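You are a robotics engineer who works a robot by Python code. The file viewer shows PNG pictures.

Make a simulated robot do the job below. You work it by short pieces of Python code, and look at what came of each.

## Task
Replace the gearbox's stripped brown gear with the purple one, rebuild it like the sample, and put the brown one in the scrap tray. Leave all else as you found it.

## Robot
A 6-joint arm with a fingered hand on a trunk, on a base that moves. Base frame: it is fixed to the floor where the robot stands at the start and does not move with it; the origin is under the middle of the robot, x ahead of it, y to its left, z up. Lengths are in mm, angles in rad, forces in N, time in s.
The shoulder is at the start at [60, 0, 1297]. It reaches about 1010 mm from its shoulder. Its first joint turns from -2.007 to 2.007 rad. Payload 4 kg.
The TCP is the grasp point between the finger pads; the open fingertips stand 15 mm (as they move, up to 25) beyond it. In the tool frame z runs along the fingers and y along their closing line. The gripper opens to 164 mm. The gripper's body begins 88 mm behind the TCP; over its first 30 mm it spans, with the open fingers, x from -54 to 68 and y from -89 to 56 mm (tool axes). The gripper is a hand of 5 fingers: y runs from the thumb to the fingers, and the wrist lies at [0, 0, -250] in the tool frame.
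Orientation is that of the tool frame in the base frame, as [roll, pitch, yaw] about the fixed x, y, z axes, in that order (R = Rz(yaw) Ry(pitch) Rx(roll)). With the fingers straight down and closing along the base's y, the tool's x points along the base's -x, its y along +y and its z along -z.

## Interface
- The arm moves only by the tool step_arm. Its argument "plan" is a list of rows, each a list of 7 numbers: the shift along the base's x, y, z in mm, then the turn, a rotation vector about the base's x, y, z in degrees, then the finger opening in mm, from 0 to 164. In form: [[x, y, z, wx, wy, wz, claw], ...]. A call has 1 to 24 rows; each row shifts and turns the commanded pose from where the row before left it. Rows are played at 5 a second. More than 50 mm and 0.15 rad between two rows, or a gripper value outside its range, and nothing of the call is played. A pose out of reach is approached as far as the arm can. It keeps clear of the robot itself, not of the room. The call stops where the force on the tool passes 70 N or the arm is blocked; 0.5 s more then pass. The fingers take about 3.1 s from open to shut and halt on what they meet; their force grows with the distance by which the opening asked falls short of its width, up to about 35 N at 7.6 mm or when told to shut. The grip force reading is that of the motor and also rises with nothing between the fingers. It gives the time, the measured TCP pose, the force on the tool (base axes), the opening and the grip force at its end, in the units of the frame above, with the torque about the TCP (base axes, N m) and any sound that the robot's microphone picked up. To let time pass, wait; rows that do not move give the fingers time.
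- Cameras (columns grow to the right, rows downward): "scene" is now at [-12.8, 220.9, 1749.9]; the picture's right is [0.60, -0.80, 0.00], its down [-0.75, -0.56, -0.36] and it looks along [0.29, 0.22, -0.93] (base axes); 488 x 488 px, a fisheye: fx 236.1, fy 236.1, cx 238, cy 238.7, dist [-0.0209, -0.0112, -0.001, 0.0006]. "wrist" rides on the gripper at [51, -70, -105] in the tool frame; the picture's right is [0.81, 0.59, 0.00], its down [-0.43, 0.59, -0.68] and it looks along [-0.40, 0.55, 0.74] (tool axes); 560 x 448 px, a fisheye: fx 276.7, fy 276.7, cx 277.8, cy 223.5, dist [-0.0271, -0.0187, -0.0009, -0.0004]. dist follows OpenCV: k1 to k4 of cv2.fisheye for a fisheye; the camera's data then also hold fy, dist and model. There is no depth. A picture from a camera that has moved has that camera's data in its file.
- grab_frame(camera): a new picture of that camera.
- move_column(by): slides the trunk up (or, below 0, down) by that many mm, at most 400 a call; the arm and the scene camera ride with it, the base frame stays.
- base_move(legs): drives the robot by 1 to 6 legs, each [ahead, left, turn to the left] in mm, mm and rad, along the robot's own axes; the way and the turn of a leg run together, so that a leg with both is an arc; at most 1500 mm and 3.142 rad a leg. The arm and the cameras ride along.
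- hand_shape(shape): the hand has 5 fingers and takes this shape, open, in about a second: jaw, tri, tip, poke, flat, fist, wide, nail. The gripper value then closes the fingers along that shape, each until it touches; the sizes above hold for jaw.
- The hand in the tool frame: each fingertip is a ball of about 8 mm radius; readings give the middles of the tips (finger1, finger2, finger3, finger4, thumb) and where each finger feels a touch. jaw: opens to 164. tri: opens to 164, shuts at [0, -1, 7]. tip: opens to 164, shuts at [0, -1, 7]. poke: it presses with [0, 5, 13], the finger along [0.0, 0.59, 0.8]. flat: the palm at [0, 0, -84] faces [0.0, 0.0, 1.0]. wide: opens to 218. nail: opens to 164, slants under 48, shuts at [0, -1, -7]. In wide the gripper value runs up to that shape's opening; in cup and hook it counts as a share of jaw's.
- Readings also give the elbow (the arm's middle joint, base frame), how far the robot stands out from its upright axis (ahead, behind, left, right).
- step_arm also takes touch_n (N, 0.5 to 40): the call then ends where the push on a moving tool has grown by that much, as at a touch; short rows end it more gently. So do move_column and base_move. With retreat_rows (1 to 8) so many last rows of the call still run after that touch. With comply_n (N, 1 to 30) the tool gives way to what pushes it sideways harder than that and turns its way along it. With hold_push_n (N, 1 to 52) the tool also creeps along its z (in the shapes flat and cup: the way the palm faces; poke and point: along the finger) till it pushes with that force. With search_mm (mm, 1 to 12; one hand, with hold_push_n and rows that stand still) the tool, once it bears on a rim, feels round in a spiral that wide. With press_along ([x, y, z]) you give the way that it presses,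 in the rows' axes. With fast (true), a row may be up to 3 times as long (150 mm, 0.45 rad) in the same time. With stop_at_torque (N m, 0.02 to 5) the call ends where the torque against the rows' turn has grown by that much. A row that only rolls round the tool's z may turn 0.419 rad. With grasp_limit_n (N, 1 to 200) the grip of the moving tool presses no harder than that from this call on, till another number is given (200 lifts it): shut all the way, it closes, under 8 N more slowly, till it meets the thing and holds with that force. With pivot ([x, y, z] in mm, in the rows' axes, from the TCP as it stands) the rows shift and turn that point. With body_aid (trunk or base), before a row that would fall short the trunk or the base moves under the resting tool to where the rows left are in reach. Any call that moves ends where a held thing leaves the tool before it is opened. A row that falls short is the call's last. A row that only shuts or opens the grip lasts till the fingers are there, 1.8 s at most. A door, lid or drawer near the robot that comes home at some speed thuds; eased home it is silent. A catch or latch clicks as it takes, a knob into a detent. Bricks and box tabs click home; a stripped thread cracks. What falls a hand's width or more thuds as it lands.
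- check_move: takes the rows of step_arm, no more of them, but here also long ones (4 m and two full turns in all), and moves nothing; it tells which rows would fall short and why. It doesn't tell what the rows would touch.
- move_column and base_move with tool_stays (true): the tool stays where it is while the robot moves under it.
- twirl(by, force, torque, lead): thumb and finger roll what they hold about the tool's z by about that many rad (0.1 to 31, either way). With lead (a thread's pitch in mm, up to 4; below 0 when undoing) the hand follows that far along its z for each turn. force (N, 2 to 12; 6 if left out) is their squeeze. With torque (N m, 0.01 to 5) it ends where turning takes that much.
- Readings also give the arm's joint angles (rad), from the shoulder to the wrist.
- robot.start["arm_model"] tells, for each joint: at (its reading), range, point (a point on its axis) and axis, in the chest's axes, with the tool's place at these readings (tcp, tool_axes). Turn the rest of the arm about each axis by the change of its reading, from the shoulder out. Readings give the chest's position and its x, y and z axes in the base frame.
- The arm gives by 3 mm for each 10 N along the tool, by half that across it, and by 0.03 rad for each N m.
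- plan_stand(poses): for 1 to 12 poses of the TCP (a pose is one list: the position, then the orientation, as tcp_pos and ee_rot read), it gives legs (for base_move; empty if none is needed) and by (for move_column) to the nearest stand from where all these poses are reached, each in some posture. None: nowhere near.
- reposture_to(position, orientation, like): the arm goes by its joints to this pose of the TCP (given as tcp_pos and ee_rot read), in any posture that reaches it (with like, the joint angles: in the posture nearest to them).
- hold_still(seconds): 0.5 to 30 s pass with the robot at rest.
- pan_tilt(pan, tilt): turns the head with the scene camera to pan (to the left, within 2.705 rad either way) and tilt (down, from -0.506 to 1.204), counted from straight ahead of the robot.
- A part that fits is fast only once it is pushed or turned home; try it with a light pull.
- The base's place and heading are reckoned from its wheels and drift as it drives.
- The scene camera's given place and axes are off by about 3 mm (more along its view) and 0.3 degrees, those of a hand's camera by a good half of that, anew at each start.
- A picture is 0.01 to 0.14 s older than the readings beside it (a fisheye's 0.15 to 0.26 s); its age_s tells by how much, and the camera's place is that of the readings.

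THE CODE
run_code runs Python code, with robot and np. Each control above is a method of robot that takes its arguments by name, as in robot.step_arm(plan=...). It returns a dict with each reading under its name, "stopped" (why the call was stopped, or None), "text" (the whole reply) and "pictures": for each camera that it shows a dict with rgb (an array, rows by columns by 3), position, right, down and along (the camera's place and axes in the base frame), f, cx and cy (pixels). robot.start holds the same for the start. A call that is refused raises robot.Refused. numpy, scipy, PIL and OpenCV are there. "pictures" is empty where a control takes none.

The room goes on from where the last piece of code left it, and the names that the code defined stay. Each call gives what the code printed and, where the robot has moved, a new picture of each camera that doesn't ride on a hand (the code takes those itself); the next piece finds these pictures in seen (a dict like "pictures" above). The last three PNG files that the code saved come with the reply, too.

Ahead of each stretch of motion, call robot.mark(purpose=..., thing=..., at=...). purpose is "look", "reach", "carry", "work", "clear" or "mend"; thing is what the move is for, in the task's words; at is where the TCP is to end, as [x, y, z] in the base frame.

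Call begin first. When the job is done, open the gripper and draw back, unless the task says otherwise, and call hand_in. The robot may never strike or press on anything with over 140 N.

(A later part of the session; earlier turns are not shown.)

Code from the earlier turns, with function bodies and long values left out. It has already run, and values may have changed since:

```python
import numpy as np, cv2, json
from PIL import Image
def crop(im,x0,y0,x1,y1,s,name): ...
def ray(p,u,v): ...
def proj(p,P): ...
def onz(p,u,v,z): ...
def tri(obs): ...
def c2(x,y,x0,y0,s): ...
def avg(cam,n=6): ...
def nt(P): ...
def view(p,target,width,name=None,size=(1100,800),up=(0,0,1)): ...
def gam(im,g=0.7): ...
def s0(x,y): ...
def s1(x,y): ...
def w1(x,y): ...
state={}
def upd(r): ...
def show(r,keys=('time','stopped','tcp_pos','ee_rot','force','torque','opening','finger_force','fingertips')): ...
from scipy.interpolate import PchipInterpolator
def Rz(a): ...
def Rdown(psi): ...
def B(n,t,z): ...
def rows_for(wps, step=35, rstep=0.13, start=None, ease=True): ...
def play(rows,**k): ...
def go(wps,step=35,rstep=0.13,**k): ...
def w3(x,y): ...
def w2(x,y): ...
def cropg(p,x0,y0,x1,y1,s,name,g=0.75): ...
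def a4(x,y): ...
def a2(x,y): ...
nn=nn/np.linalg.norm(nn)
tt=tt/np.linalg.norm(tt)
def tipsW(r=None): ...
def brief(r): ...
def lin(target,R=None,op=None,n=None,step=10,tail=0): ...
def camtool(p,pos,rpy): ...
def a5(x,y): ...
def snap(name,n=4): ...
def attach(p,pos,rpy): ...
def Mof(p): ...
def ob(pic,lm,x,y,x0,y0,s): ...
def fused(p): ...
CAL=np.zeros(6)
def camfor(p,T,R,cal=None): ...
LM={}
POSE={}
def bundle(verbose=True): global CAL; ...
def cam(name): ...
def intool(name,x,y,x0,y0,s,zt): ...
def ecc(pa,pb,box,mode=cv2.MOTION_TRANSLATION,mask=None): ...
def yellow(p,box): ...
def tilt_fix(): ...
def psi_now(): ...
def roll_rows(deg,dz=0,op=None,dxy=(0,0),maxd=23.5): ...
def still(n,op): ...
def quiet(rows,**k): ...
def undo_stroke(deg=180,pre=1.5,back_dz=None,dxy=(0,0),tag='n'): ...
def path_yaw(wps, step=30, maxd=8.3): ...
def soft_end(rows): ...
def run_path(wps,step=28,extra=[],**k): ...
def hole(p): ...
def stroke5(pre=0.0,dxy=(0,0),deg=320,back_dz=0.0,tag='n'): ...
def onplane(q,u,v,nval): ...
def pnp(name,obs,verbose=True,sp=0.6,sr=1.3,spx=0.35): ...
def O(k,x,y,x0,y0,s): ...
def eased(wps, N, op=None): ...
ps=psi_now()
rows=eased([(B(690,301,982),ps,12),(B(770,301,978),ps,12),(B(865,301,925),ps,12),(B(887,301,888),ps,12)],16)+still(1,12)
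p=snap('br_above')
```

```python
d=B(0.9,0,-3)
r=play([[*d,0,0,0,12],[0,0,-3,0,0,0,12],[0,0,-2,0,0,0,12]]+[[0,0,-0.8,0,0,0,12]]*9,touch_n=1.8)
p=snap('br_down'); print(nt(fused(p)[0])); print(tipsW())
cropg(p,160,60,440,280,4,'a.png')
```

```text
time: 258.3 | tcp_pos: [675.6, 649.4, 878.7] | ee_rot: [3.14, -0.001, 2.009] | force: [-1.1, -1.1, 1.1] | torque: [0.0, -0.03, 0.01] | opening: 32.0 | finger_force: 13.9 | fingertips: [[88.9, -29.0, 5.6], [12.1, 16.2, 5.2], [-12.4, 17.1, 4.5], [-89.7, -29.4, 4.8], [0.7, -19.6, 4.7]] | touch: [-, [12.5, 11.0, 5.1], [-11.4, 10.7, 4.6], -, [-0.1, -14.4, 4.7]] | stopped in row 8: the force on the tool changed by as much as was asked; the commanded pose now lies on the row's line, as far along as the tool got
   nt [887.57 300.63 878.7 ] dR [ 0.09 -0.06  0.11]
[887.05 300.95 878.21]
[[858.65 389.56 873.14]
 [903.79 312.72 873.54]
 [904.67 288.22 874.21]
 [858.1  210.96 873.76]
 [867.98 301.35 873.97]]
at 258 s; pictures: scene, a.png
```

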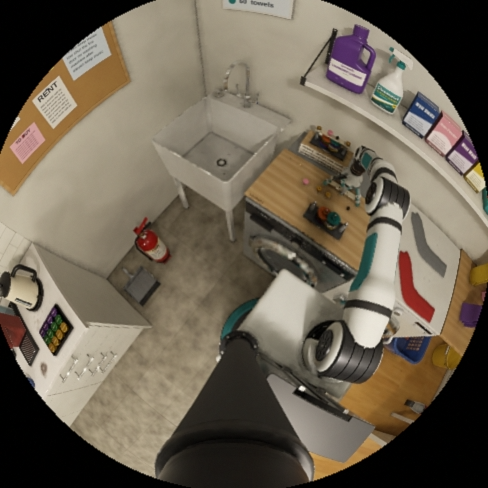

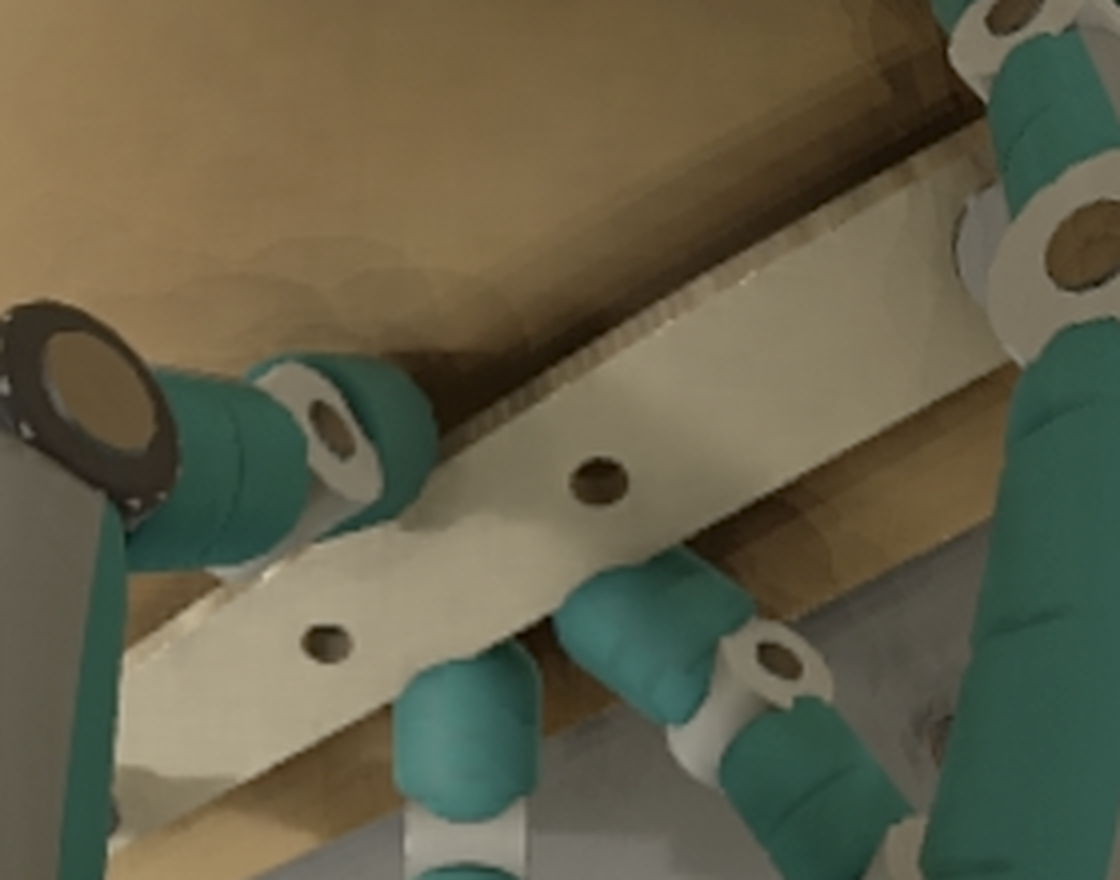

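```python
robot.mark(purpose="clear",thing="gearbox's bridge",at=[675,649,905])
r=play([[0,0,0,0,0,0,28],[0,0,0.3,0,0,0,32],[0,0,0.7,0,0,0,36],[0,0,0.8,0,0,0,41],[0,0,1,0,0,0,46],[0,0,4,0,0,0,52],[0,0,8,0,0,0,58],[0,0,10,0,0,0,66],[0,0,0,0,0,0,72]])
p=snap('br_rel'); cropg(p,140,40,460,300,4,'a.png')
robot.mark(purpose="reach",thing="gearbox's teal gear",at=[round(x) for x in B(682,280,934)])
r=run_path([(B(865,298,945),-66,78),(B(770,288,984),-68,80),(B(682,280,978),-69,80)],step=32,extra=still(1,80))
p=snap('teal_above',6); print(nt(fused(p)[0]))
cropg(p,140,40,460,300,4,'b.png')
```

```text
time: 261.1 | tcp_pos: [675.6, 649.7, 902.7] | ee_rot: [3.14, -0.001, 2.009] | force: [0.9, -0.3, -0.2] | torque: [-0.01, -0.01, -0.03] | opening: 71.9 | finger_force: 0.0 | fingertips: [[111.4, -37.3, -10.5], [25.1, 35.8, 6.7], [-25.0, 34.8, 7.1], [-111.7, -36.3, -9.6], [-0.4, -43.7, 5.2]]
   nt [887.7 300.9 902.7] dR [ 0.09 -0.06  0.11]
time: 263.4 | tcp_pos: [498.1, 543.7, 979.4] | ee_rot: [-3.138, -0.004, 1.938] | force: [-0.7, 0.0, -0.3] | torque: [0.04, 0.01, -0.02] | opening: 79.6 | finger_force: 0.0 | fingertips: [[112.7, -36.7, -10.4], [28.5, 39.2, 7.2], [-28.2, 38.2, 7.5], [-111.7, -36.3, -9.6], [-0.1, -47.8, 6.0]]
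   nt [681.97 280.41 979.4 ] dR [ 0.13  0.28 -3.96]
[681.57 281.06 978.79]
at 263 s; pictures: scene, a.png, b.png
```

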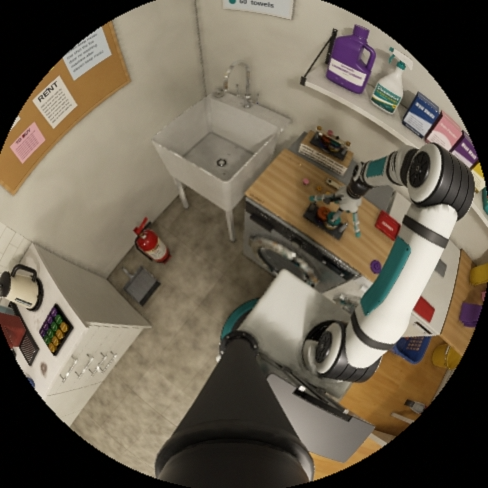

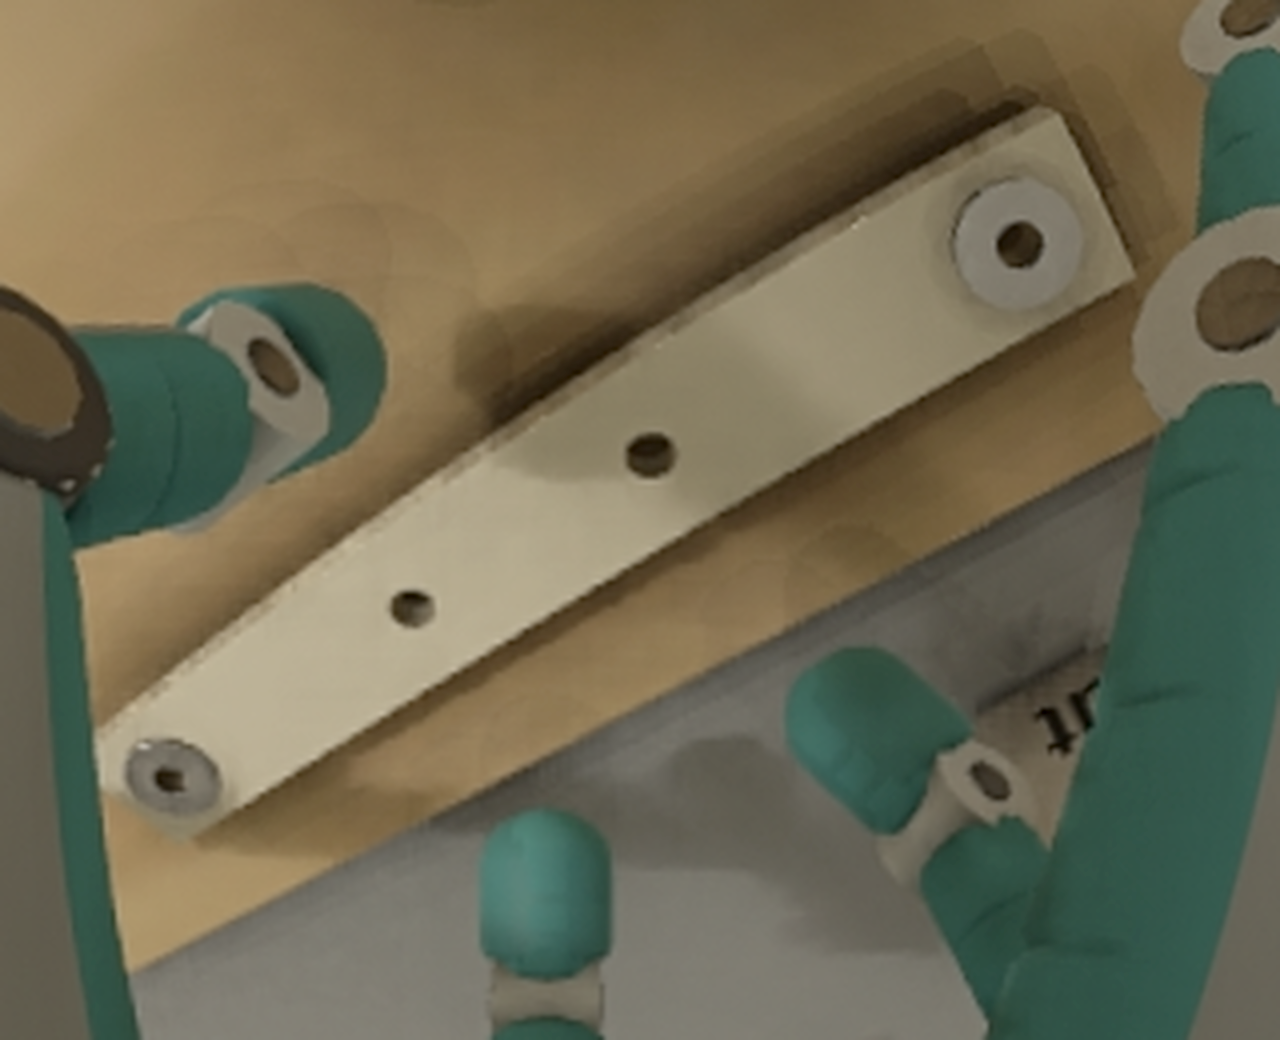

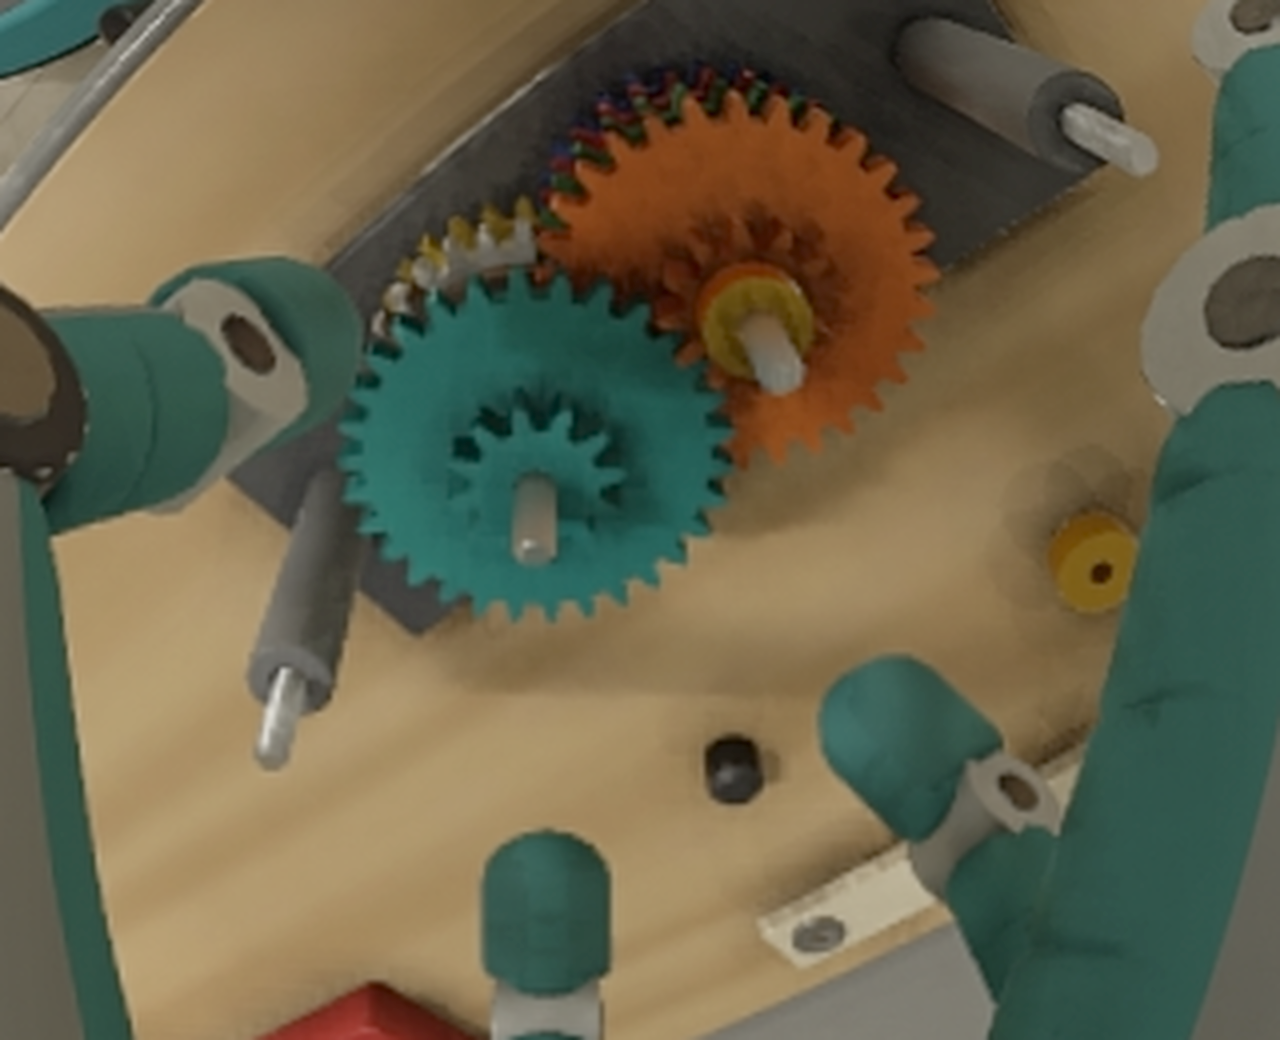

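```python
for lm,x,y in [('studL',1142,159),('studR',270,756),('shL',781,377),('shR',533,552),('baseFR',228,480),('baseBR',417,635),('nutRP',1102,573),('capP',735,783)]: ob('teal_above',lm,x,y,140,40,4)
bundle(False); print(CAL, nt(POSE['teal_above'][0]))
for k in ('studL','shL','shR','studR'): print(k,nt(LM[k]))
def ortho(q,n0,t0,z,half=45,s=10,name=None,g=0.75,circles=()):
    # top view as the robot faces it: up = +n, left = +t
    a=(np.arange(2*half*s)+0.5)/s-half
    Tt,Nn=np.meshgrid(t0-a,n0-a)
    P=Nn[...,None]*nn+Tt[...,None]*tt+np.array([0,0,z])
    m=proj(q,P).astype(np.float32)
    im=gam(cv2.remap(q['rgb'],m[...,0],m[...,1],cv2.INTER_LANCZOS4),g).copy()
    for (cn,ct,rad) in circles:
        cv2.circle(im,(int(round(((t0-ct+half)*s-0.5)*16)),int(round(((n0-cn+half)*s-0.5)*16))),int(rad*s*16),(255,255,255),1,cv2.LINE_AA,4)
    if name: Image.fromarray(im).save(name)
    return im
q=cam('teal_above')
SR=nt(LM['shR']); SL=nt(LM['shL'])
a=ortho(q,SR[0],SR[1],930,40,10,circles=[(SR[0],SR[1],32),(SR[0],SR[1],3)])
b=ortho(q,SR[0],SR[1],937.5,40,10,circles=[(SR[0],SR[1],14),(SR[0],SR[1],3)])
Image.fromarray(np.hstack([a,b])).save('a.png')
a=ortho(q,SL[0],SL[1],922.7,40,10,circles=[(SL[0],SL[1],32),(SL[0],SL[1],3)])
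b=ortho(q,SL[0],SL[1],937.5,40,10,circles=[(SL[0],SL[1],8),(SL[0],SL[1],3)])
Image.fromarray(np.hstack([a,b])).save('b.png')
```

```text
[-0.18 -0.56 -1.88 -2.78  1.17 -3.07] [683.36 280.48 979.75]
studL [681.36 379.46 958.5 ]
shL [681.43 322.05 956.01]
shR [681.88 279.83 955.79]
studR [681.94 222.52 958.24]
at 263 s; pictures: a.png, b.png
```

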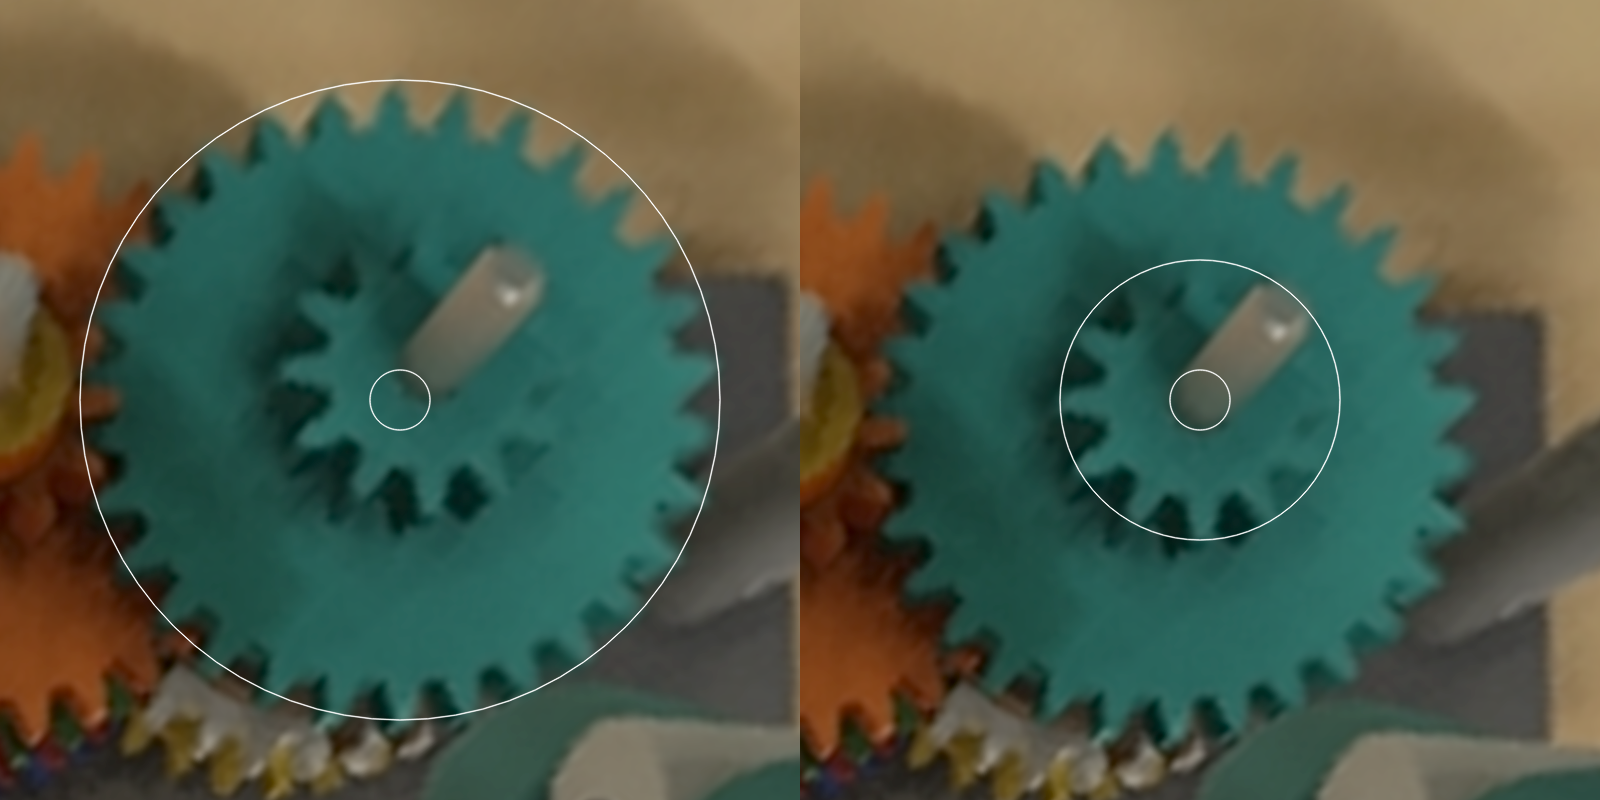

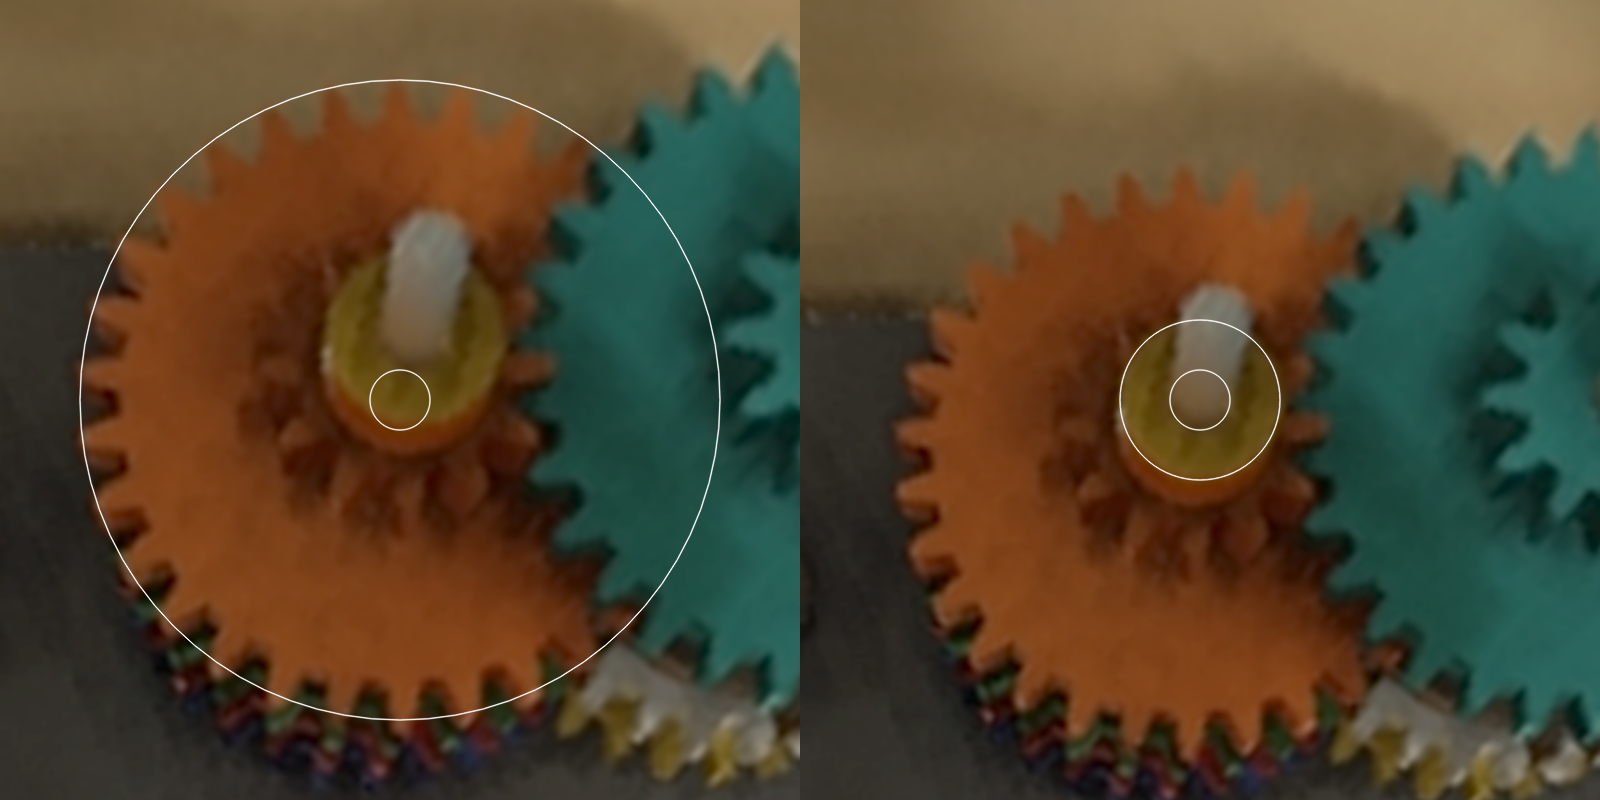

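```python
def rel(dn,dt,dz,dpsi=0,op=None,n=1,level=False):
    op=state['open'] if op is None else op
    w=(tilt_fix()*0.7 if level else np.zeros(3))+[0,0,dpsi]
    return [[*map(float,B(dn,dt,dz)/n),*map(float,w/n),float(op)] for i in range(n)]
cur=nt(POSE['teal_above'][0])
rows=rel(681.6-cur[0],279.6-cur[1],945-cur[2],-1,80,3,True)+rel(0,0,-8,0,78)+rel(0,0,-3.5,0,78)+still(1,78)
r=play(rows)
p=snap('teal_pre'); print(nt(fused(p)[0])); print(tipsW())
cropg(p,140,40,460,300,4,'b.png')
```

```text
time: 264.8 | tcp_pos: [496.2, 542.0, 933.1] | ee_rot: [3.139, 0.002, 1.919] | force: [-0.1, -0.3, 0.3] | torque: [0.01, 0.02, -0.01] | opening: 78.4 | finger_force: 0.0 | fingertips: [[112.7, -36.7, -10.4], [28.1, 38.1, 7.1], [-28.2, 38.2, 7.5], [-112.4, -36.6, -10.5], [-0.2, -46.7, 5.8]]
   nt [679.53 279.67 933.1 ] dR [-0.05 -0.18 -5.05]
[678.93 278.75 932.71]
[[653.18 395.26 943.18]
 [720.04 304.19 926.04]
 [715.03 248.11 925.76]
 [632.86 171.08 943.73]
 [633.02 283.7  927.18]]
at 265 s; pictures: scene, b.png
```

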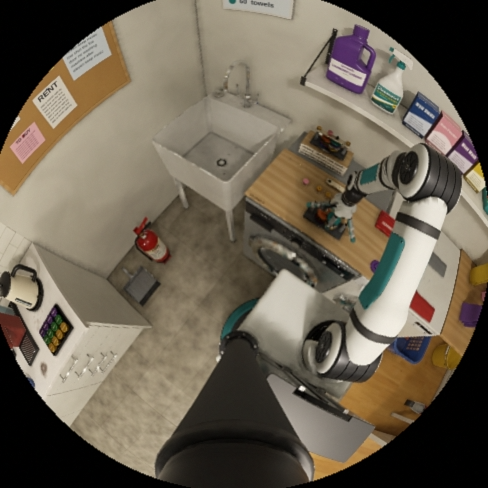

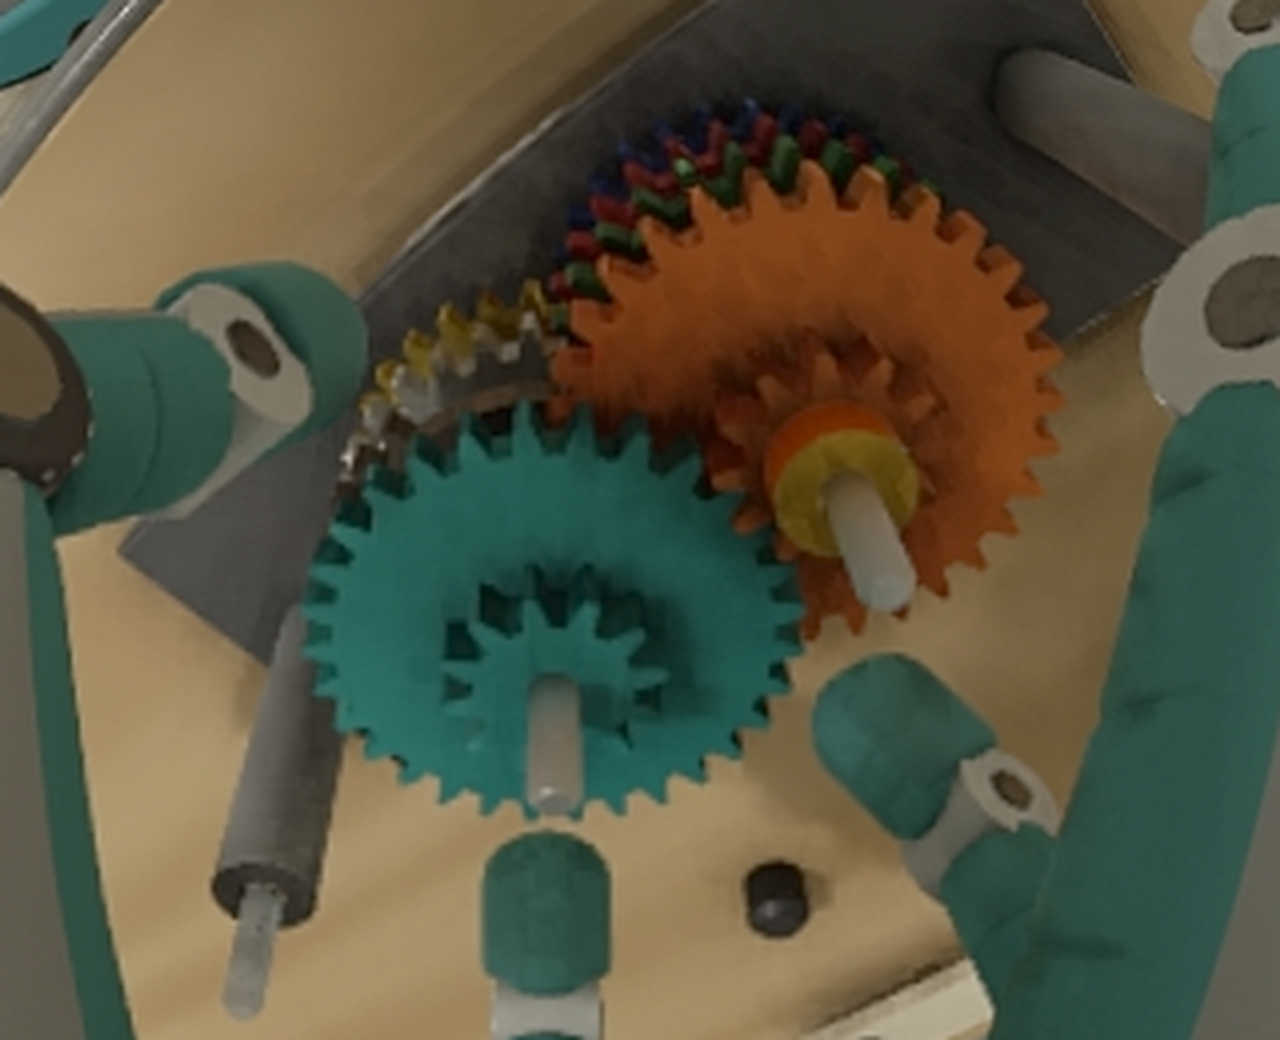

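```python
obs=[('shL',890,590),('shR',555,800),('studR',242,1006),('baseFR',118,551),('capP',778,915)]
for lm,x,y in obs: ob('teal_pre',lm,x,y,140,40,4)
T,_=pnp('teal_pre',[O(k,x,y,140,40,4) for k,x,y in obs]); cur=nt(T)
dn,dt,dz=681.5-cur[0],279.6-cur[1],933.3-cur[2]; print(dn,dt,dz)
r=play(rel(dn,dt,dz,0,73)+[[0,0,0,0,0,0,68]]+still(4,50),grasp_limit_n=12)
p=snap('teal_grip'); print(nt(fused(p)[0])); print(tipsW())
cropg(p,140,40,460,300,4,'b.png')
```

```text
teal_pre tcp [680.69 279.25 932.81] corr [ 1.38  1.21  0.11  3.21 -0.05 -0.43] res [-0.1  0.5  0.2  0.1 -0.7 -0.7  0.4 -0.2  0.7  0.1]
0.809545666529857 0.3450228689495134 0.48601022298714724
time: 267.7 | tcp_pos: [497.1, 543.2, 933.0] | ee_rot: [3.139, 0.002, 1.919] | force: [-0.3, 1.6, -1.2] | mean force: [0.03, 0.41, -0.13] | torque: [0.01, 0.02, -0.01] | opening: 55.2 | finger_force: 11.7 | fingertips: [[97.5, -32.1, 1.5], [21.2, 27.7, 6.1], [-19.2, 27.7, 5.9], [-91.0, -29.4, 5.0], [0.8, -33.2, 6.0]] | touch: [-, [16.2, 24.3, 5.3], [-17.1, 23.7, 5.5], -, [-0.9, -28.5, 5.7]]
   nt [680.85 280.38 933.  ] dR [-0.05 -0.18 -5.05]
[680.1  280.92 932.8 ]
[[657.74 380.38 931.22]
 [710.38 298.96 926.93]
 [706.71 258.73 927.21]
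 [643.33 192.41 928.11]
 [647.88 284.17 926.91]]
at 268 s; pictures: scene, b.png
```

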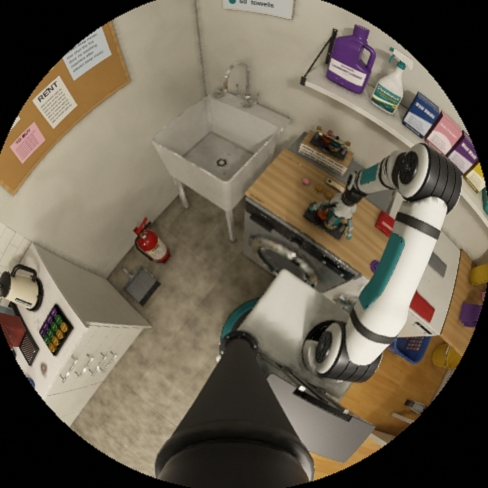

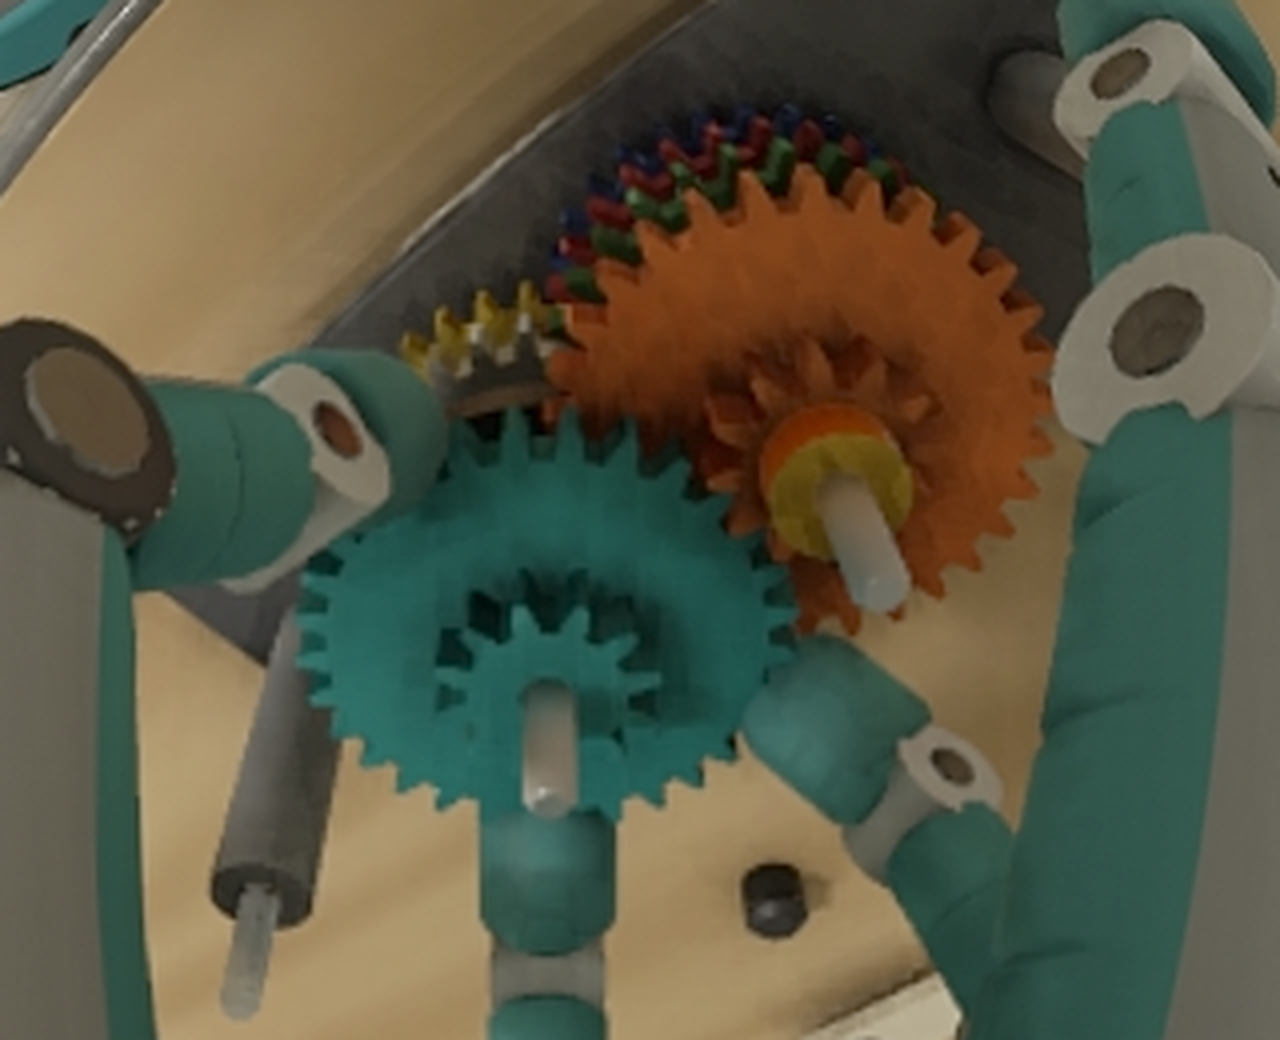

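```python
robot.mark(purpose="carry",thing="gearbox's teal gear",at=[round(x) for x in B(775,110,877)])
r=play([[0,0,2,0,0,0,50]]*2+[[0,0,4,0,0,0,50]]*9+still(1,50),touch_n=6)
p=snap('teal_up'); print(nt(fused(p)[0])); print(tipsW())
cropg(p,140,40,460,300,4,'b.png')
```

```text
time: 270.3 | tcp_pos: [496.2, 542.2, 974.1] | ee_rot: [3.139, 0.002, 1.919] | force: [0.7, 0.0, 0.0] | torque: [-0.01, -0.02, -0.01] | opening: 55.6 | finger_force: 11.6 | fingertips: [[90.2, -29.6, 5.8], [19.8, 29.4, 6.4], [-19.2, 27.7, 5.9], [-88.7, -28.9, 4.6], [0.8, -33.2, 6.0]] | touch: [-, [17.1, 25.0, 5.9], [-17.1, 24.0, 5.9], -, [-1.3, -27.8, 6.8]]
   nt [679.61 279.85 974.1 ] dR [-0.05 -0.18 -5.05]
[679.09 280.62 974.  ]
[[658.33 372.35 968.04]
 [710.71 296.89 967.74]
 [705.47 258.21 968.31]
 [642.8  194.13 969.6 ]
 [646.64 283.65 968.01]]
at 270 s; pictures: scene, b.png
```

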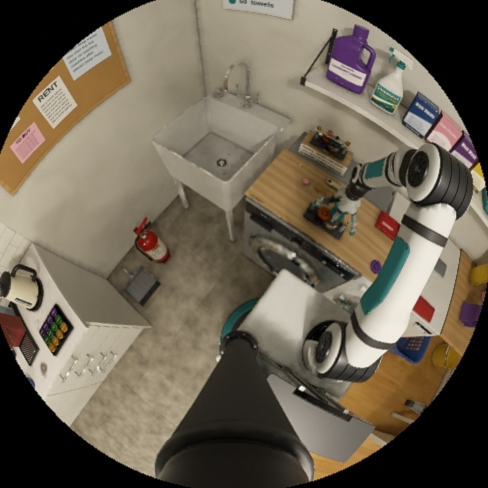

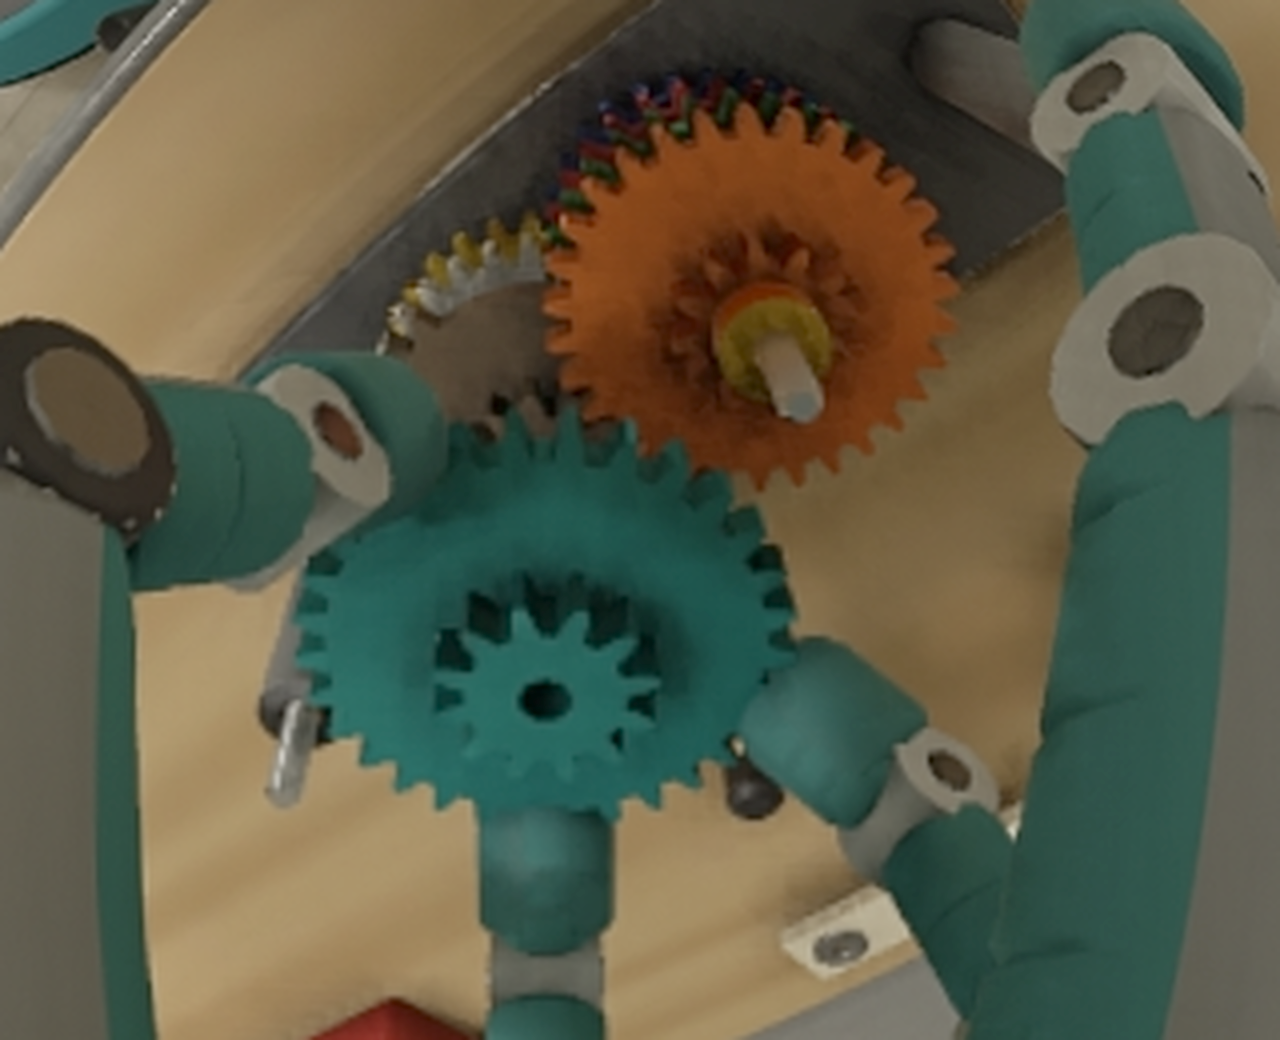

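```python
ps=psi_now()
rows=eased([(B(690,268,988),ps,50),(B(755,160,980),ps,50),(B(773,115,930),ps,50),(B(775,110,886),ps,50)],12)
r=play(rows)
r=play([[0,0,-3,0,0,0,50],[0,0,-2.5,0,0,0,50]]+[[0,0,-1,0,0,0,50]]*10,touch_n=2.5)
p=snap('teal_down'); print(nt(fused(p)[0])); print(tipsW())
crop(p['rgb'],0,0,560,448,2,'a.png')
```

```text
time: 273.2 | tcp_pos: [656.1, 429.2, 885.4] | ee_rot: [3.139, 0.002, 1.919] | force: [0.0, -0.6, -0.3] | torque: [0.01, 0.0, 0.02] | opening: 54.4 | finger_force: 12.5 | fingertips: [[90.2, -29.6, 5.8], [18.6, 29.3, 5.7], [-21.5, 28.1, 5.9], [-88.7, -28.9, 4.6], [0.8, -33.2, 6.0]] | touch: [-, [16.1, 24.2, 5.8], [-17.3, 23.5, 5.5], -, [-1.6, -27.5, 6.7]]
   nt [776.32 109.6  885.4 ] dR [-0.05 -0.18 -5.05]
time: 275.1 | tcp_pos: [656.3, 430.0, 877.9] | ee_rot: [3.139, 0.002, 1.919] | force: [0.2, -1.1, 0.0] | torque: [-0.02, -0.04, 0.0] | opening: 54.4 | finger_force: 11.7 | fingertips: [[90.2, -29.6, 5.8], [19.4, 28.5, 5.8], [-19.8, 27.7, 5.9], [-88.7, -28.9, 4.6], [0.8, -33.2, 6.0]] | touch: [-, [16.8, 23.9, 7.4], [-16.9, 24.2, 6.1], -, [-1.6, -27.9, 5.5]] | stopped in row 7: the force on the tool changed by as much as was asked; the commanded pose now lies on the row's line, as far along as the tool got
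   nt [776.84 110.24 877.9 ] dR [-0.05 -0.18 -5.05]
[776.86 110.91 877.69]
[[755.56 202.74 871.84]
 [806.99 126.96 872.14]
 [802.64  88.   872.11]
 [740.02  24.52 873.4 ]
 [743.86 114.04 871.81]]
at 275 s; pictures: scene, a.png
```

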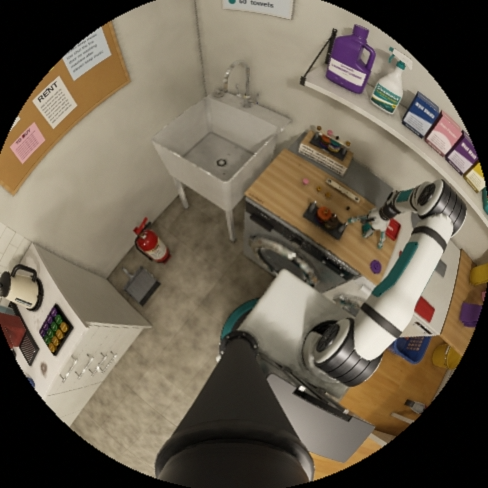

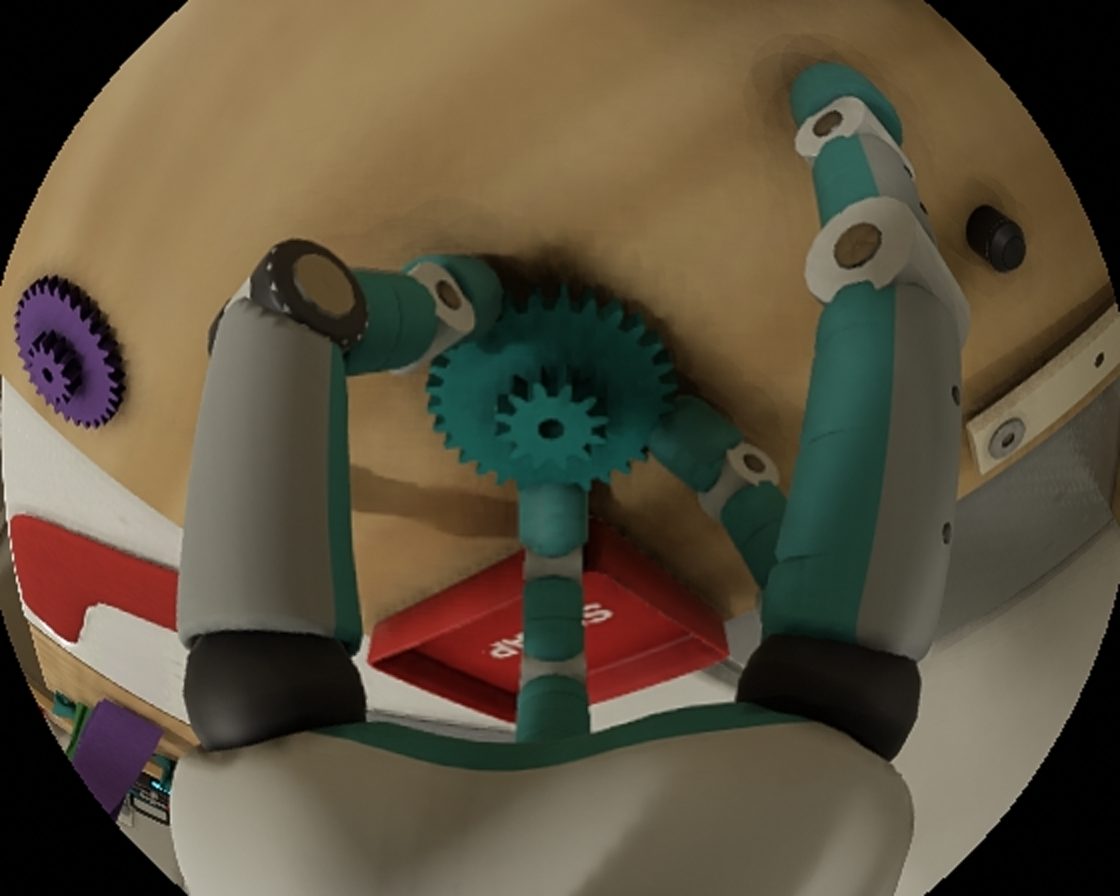

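```python
robot.mark(purpose="clear",thing="gearbox's teal gear",at=[656,430,905])
r=play([[0,0,-0.5,0,0,0,54],[0,0,0,0,0,0,58],[0,0,0.5,0,0,0,62],[0,0,0.5,0,0,0,66],[0,0,1,0,0,0,70],[0,0,4,0,0,0,74],[0,0,10,0,0,0,78],[0,0,12,0,0,0,78],[0,0,0,0,0,0,78]])
p=snap('teal_rel'); print(nt(fused(p)[0]))
crop(p['rgb'],0,0,560,448,2,'a.png')
q=cam('teal_rel'); 
ortho(q,777,110,868.3,40,10,'b.png',circles=[(777,110.5,31.7)]);
```

```text
time: 278.0 | tcp_pos: [655.6, 428.3, 905.0] | ee_rot: [3.139, 0.002, 1.919] | force: [0.8, 0.6, -0.1] | torque: [-0.03, -0.02, 0.01] | opening: 79.8 | finger_force: 0.0 | fingertips: [[109.9, -36.7, -8.2], [28.2, 38.8, 6.2], [-28.1, 37.3, 6.0], [-111.3, -37.0, -11.1], [0.6, -46.6, 5.6]]
   nt [775.48 109.   905.  ] dR [-0.05 -0.18 -5.05]
[775.47 109.8  904.56]
at 278 s; pictures: scene, a.png, b.png
```

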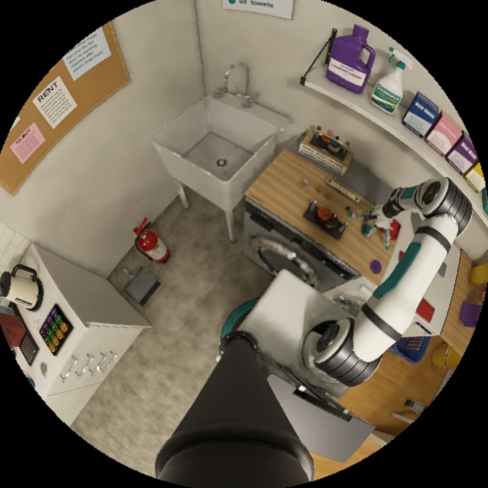

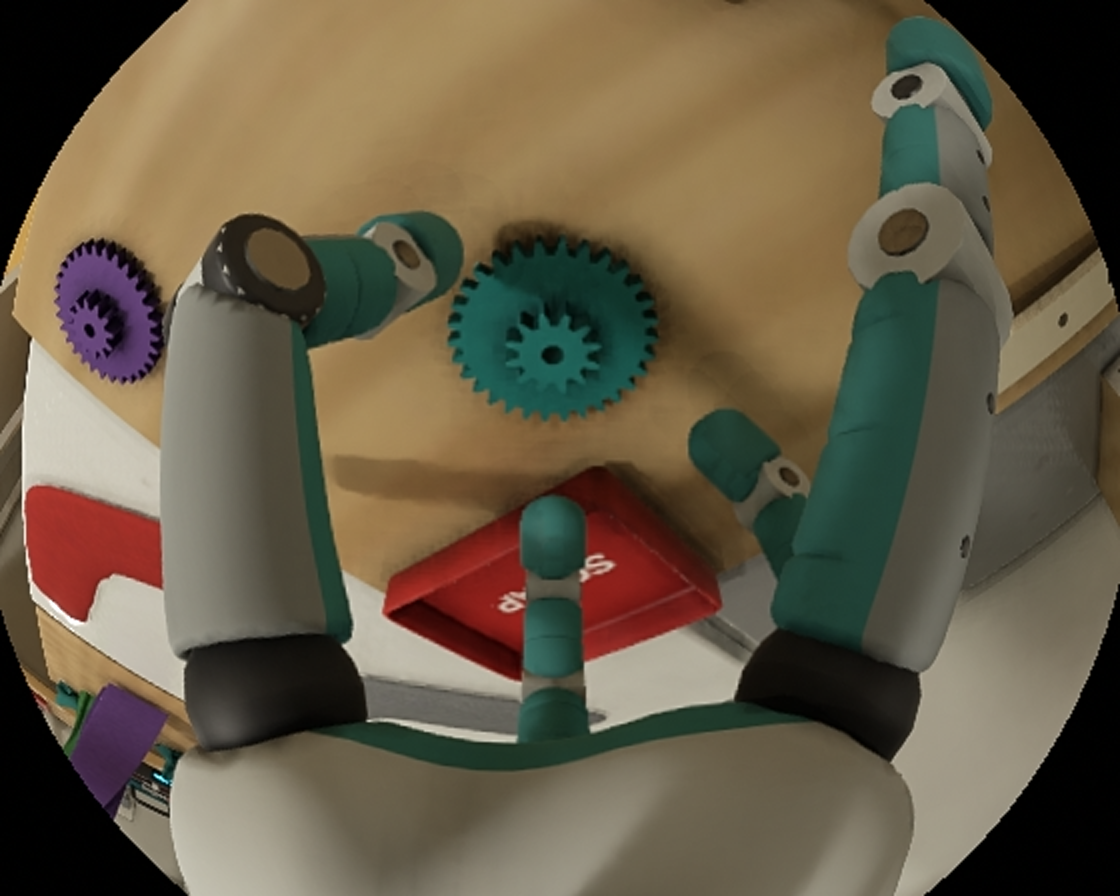

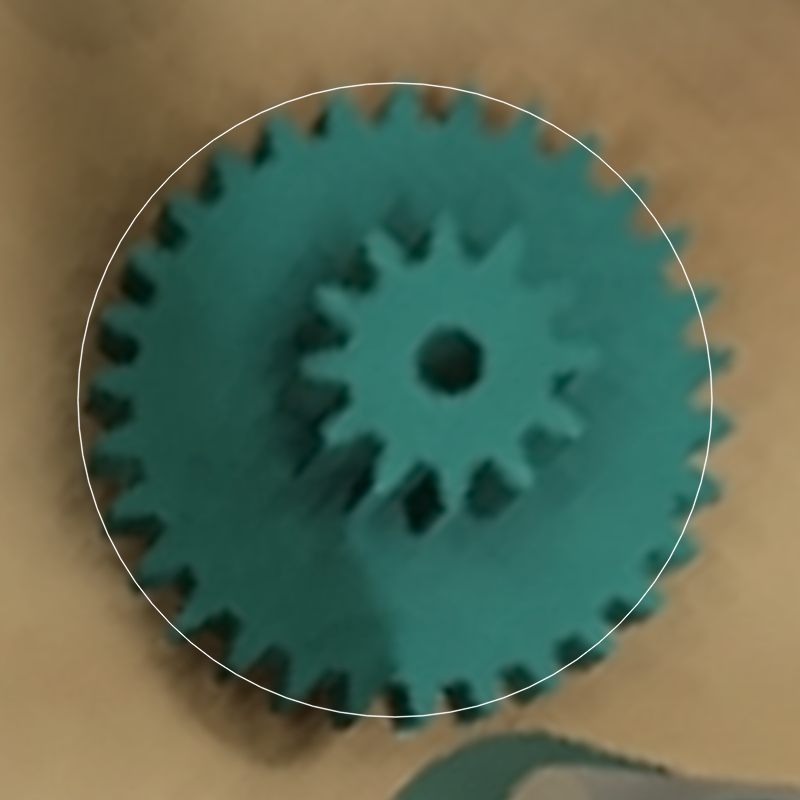

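```python
TEAL=np.array([776.7,108.7])
robot.mark(purpose="reach",thing="gearbox's orange gear",at=[round(x) for x in B(681.3,322,926.3)])
r=run_path([(B(768,125,960),-69,79),(B(725,230,988),-64,80),(B(684,316,984),-60,80),(B(681.5,322,960),-60,80)],step=32,extra=rel(0,0,-15,0,80)+rel(0,0,-8,0,79)+still(1,79))
p=snap('or_pre'); print(nt(fused(p)[0])); print(tipsW())
cropg(p,140,40,460,300,4,'b.png')
```

```text
time: 281.3 | tcp_pos: [482.4, 582.6, 935.8] | ee_rot: [3.139, 0.003, 2.093] | force: [0.3, -0.6, 0.6] | torque: [-0.01, -0.02, 0.01] | opening: 81.0 | finger_force: 0.0 | fingertips: [[110.5, -35.4, -9.7], [28.2, 38.8, 6.2], [-28.3, 39.2, 5.5], [-111.3, -37.0, -11.1], [0.3, -48.0, 6.4]]
   nt [684.3  322.29 935.8 ] dR [-0.08 -0.21  4.92]
[683.95 322.52 936.51]
[[639.81 429.49 945.08]
 [720.64 353.6  929.62]
 [725.73 297.33 930.49]
 [656.64 208.33 947.14]
 [636.46 318.58 929.27]]
at 281 s; pictures: scene, b.png
```

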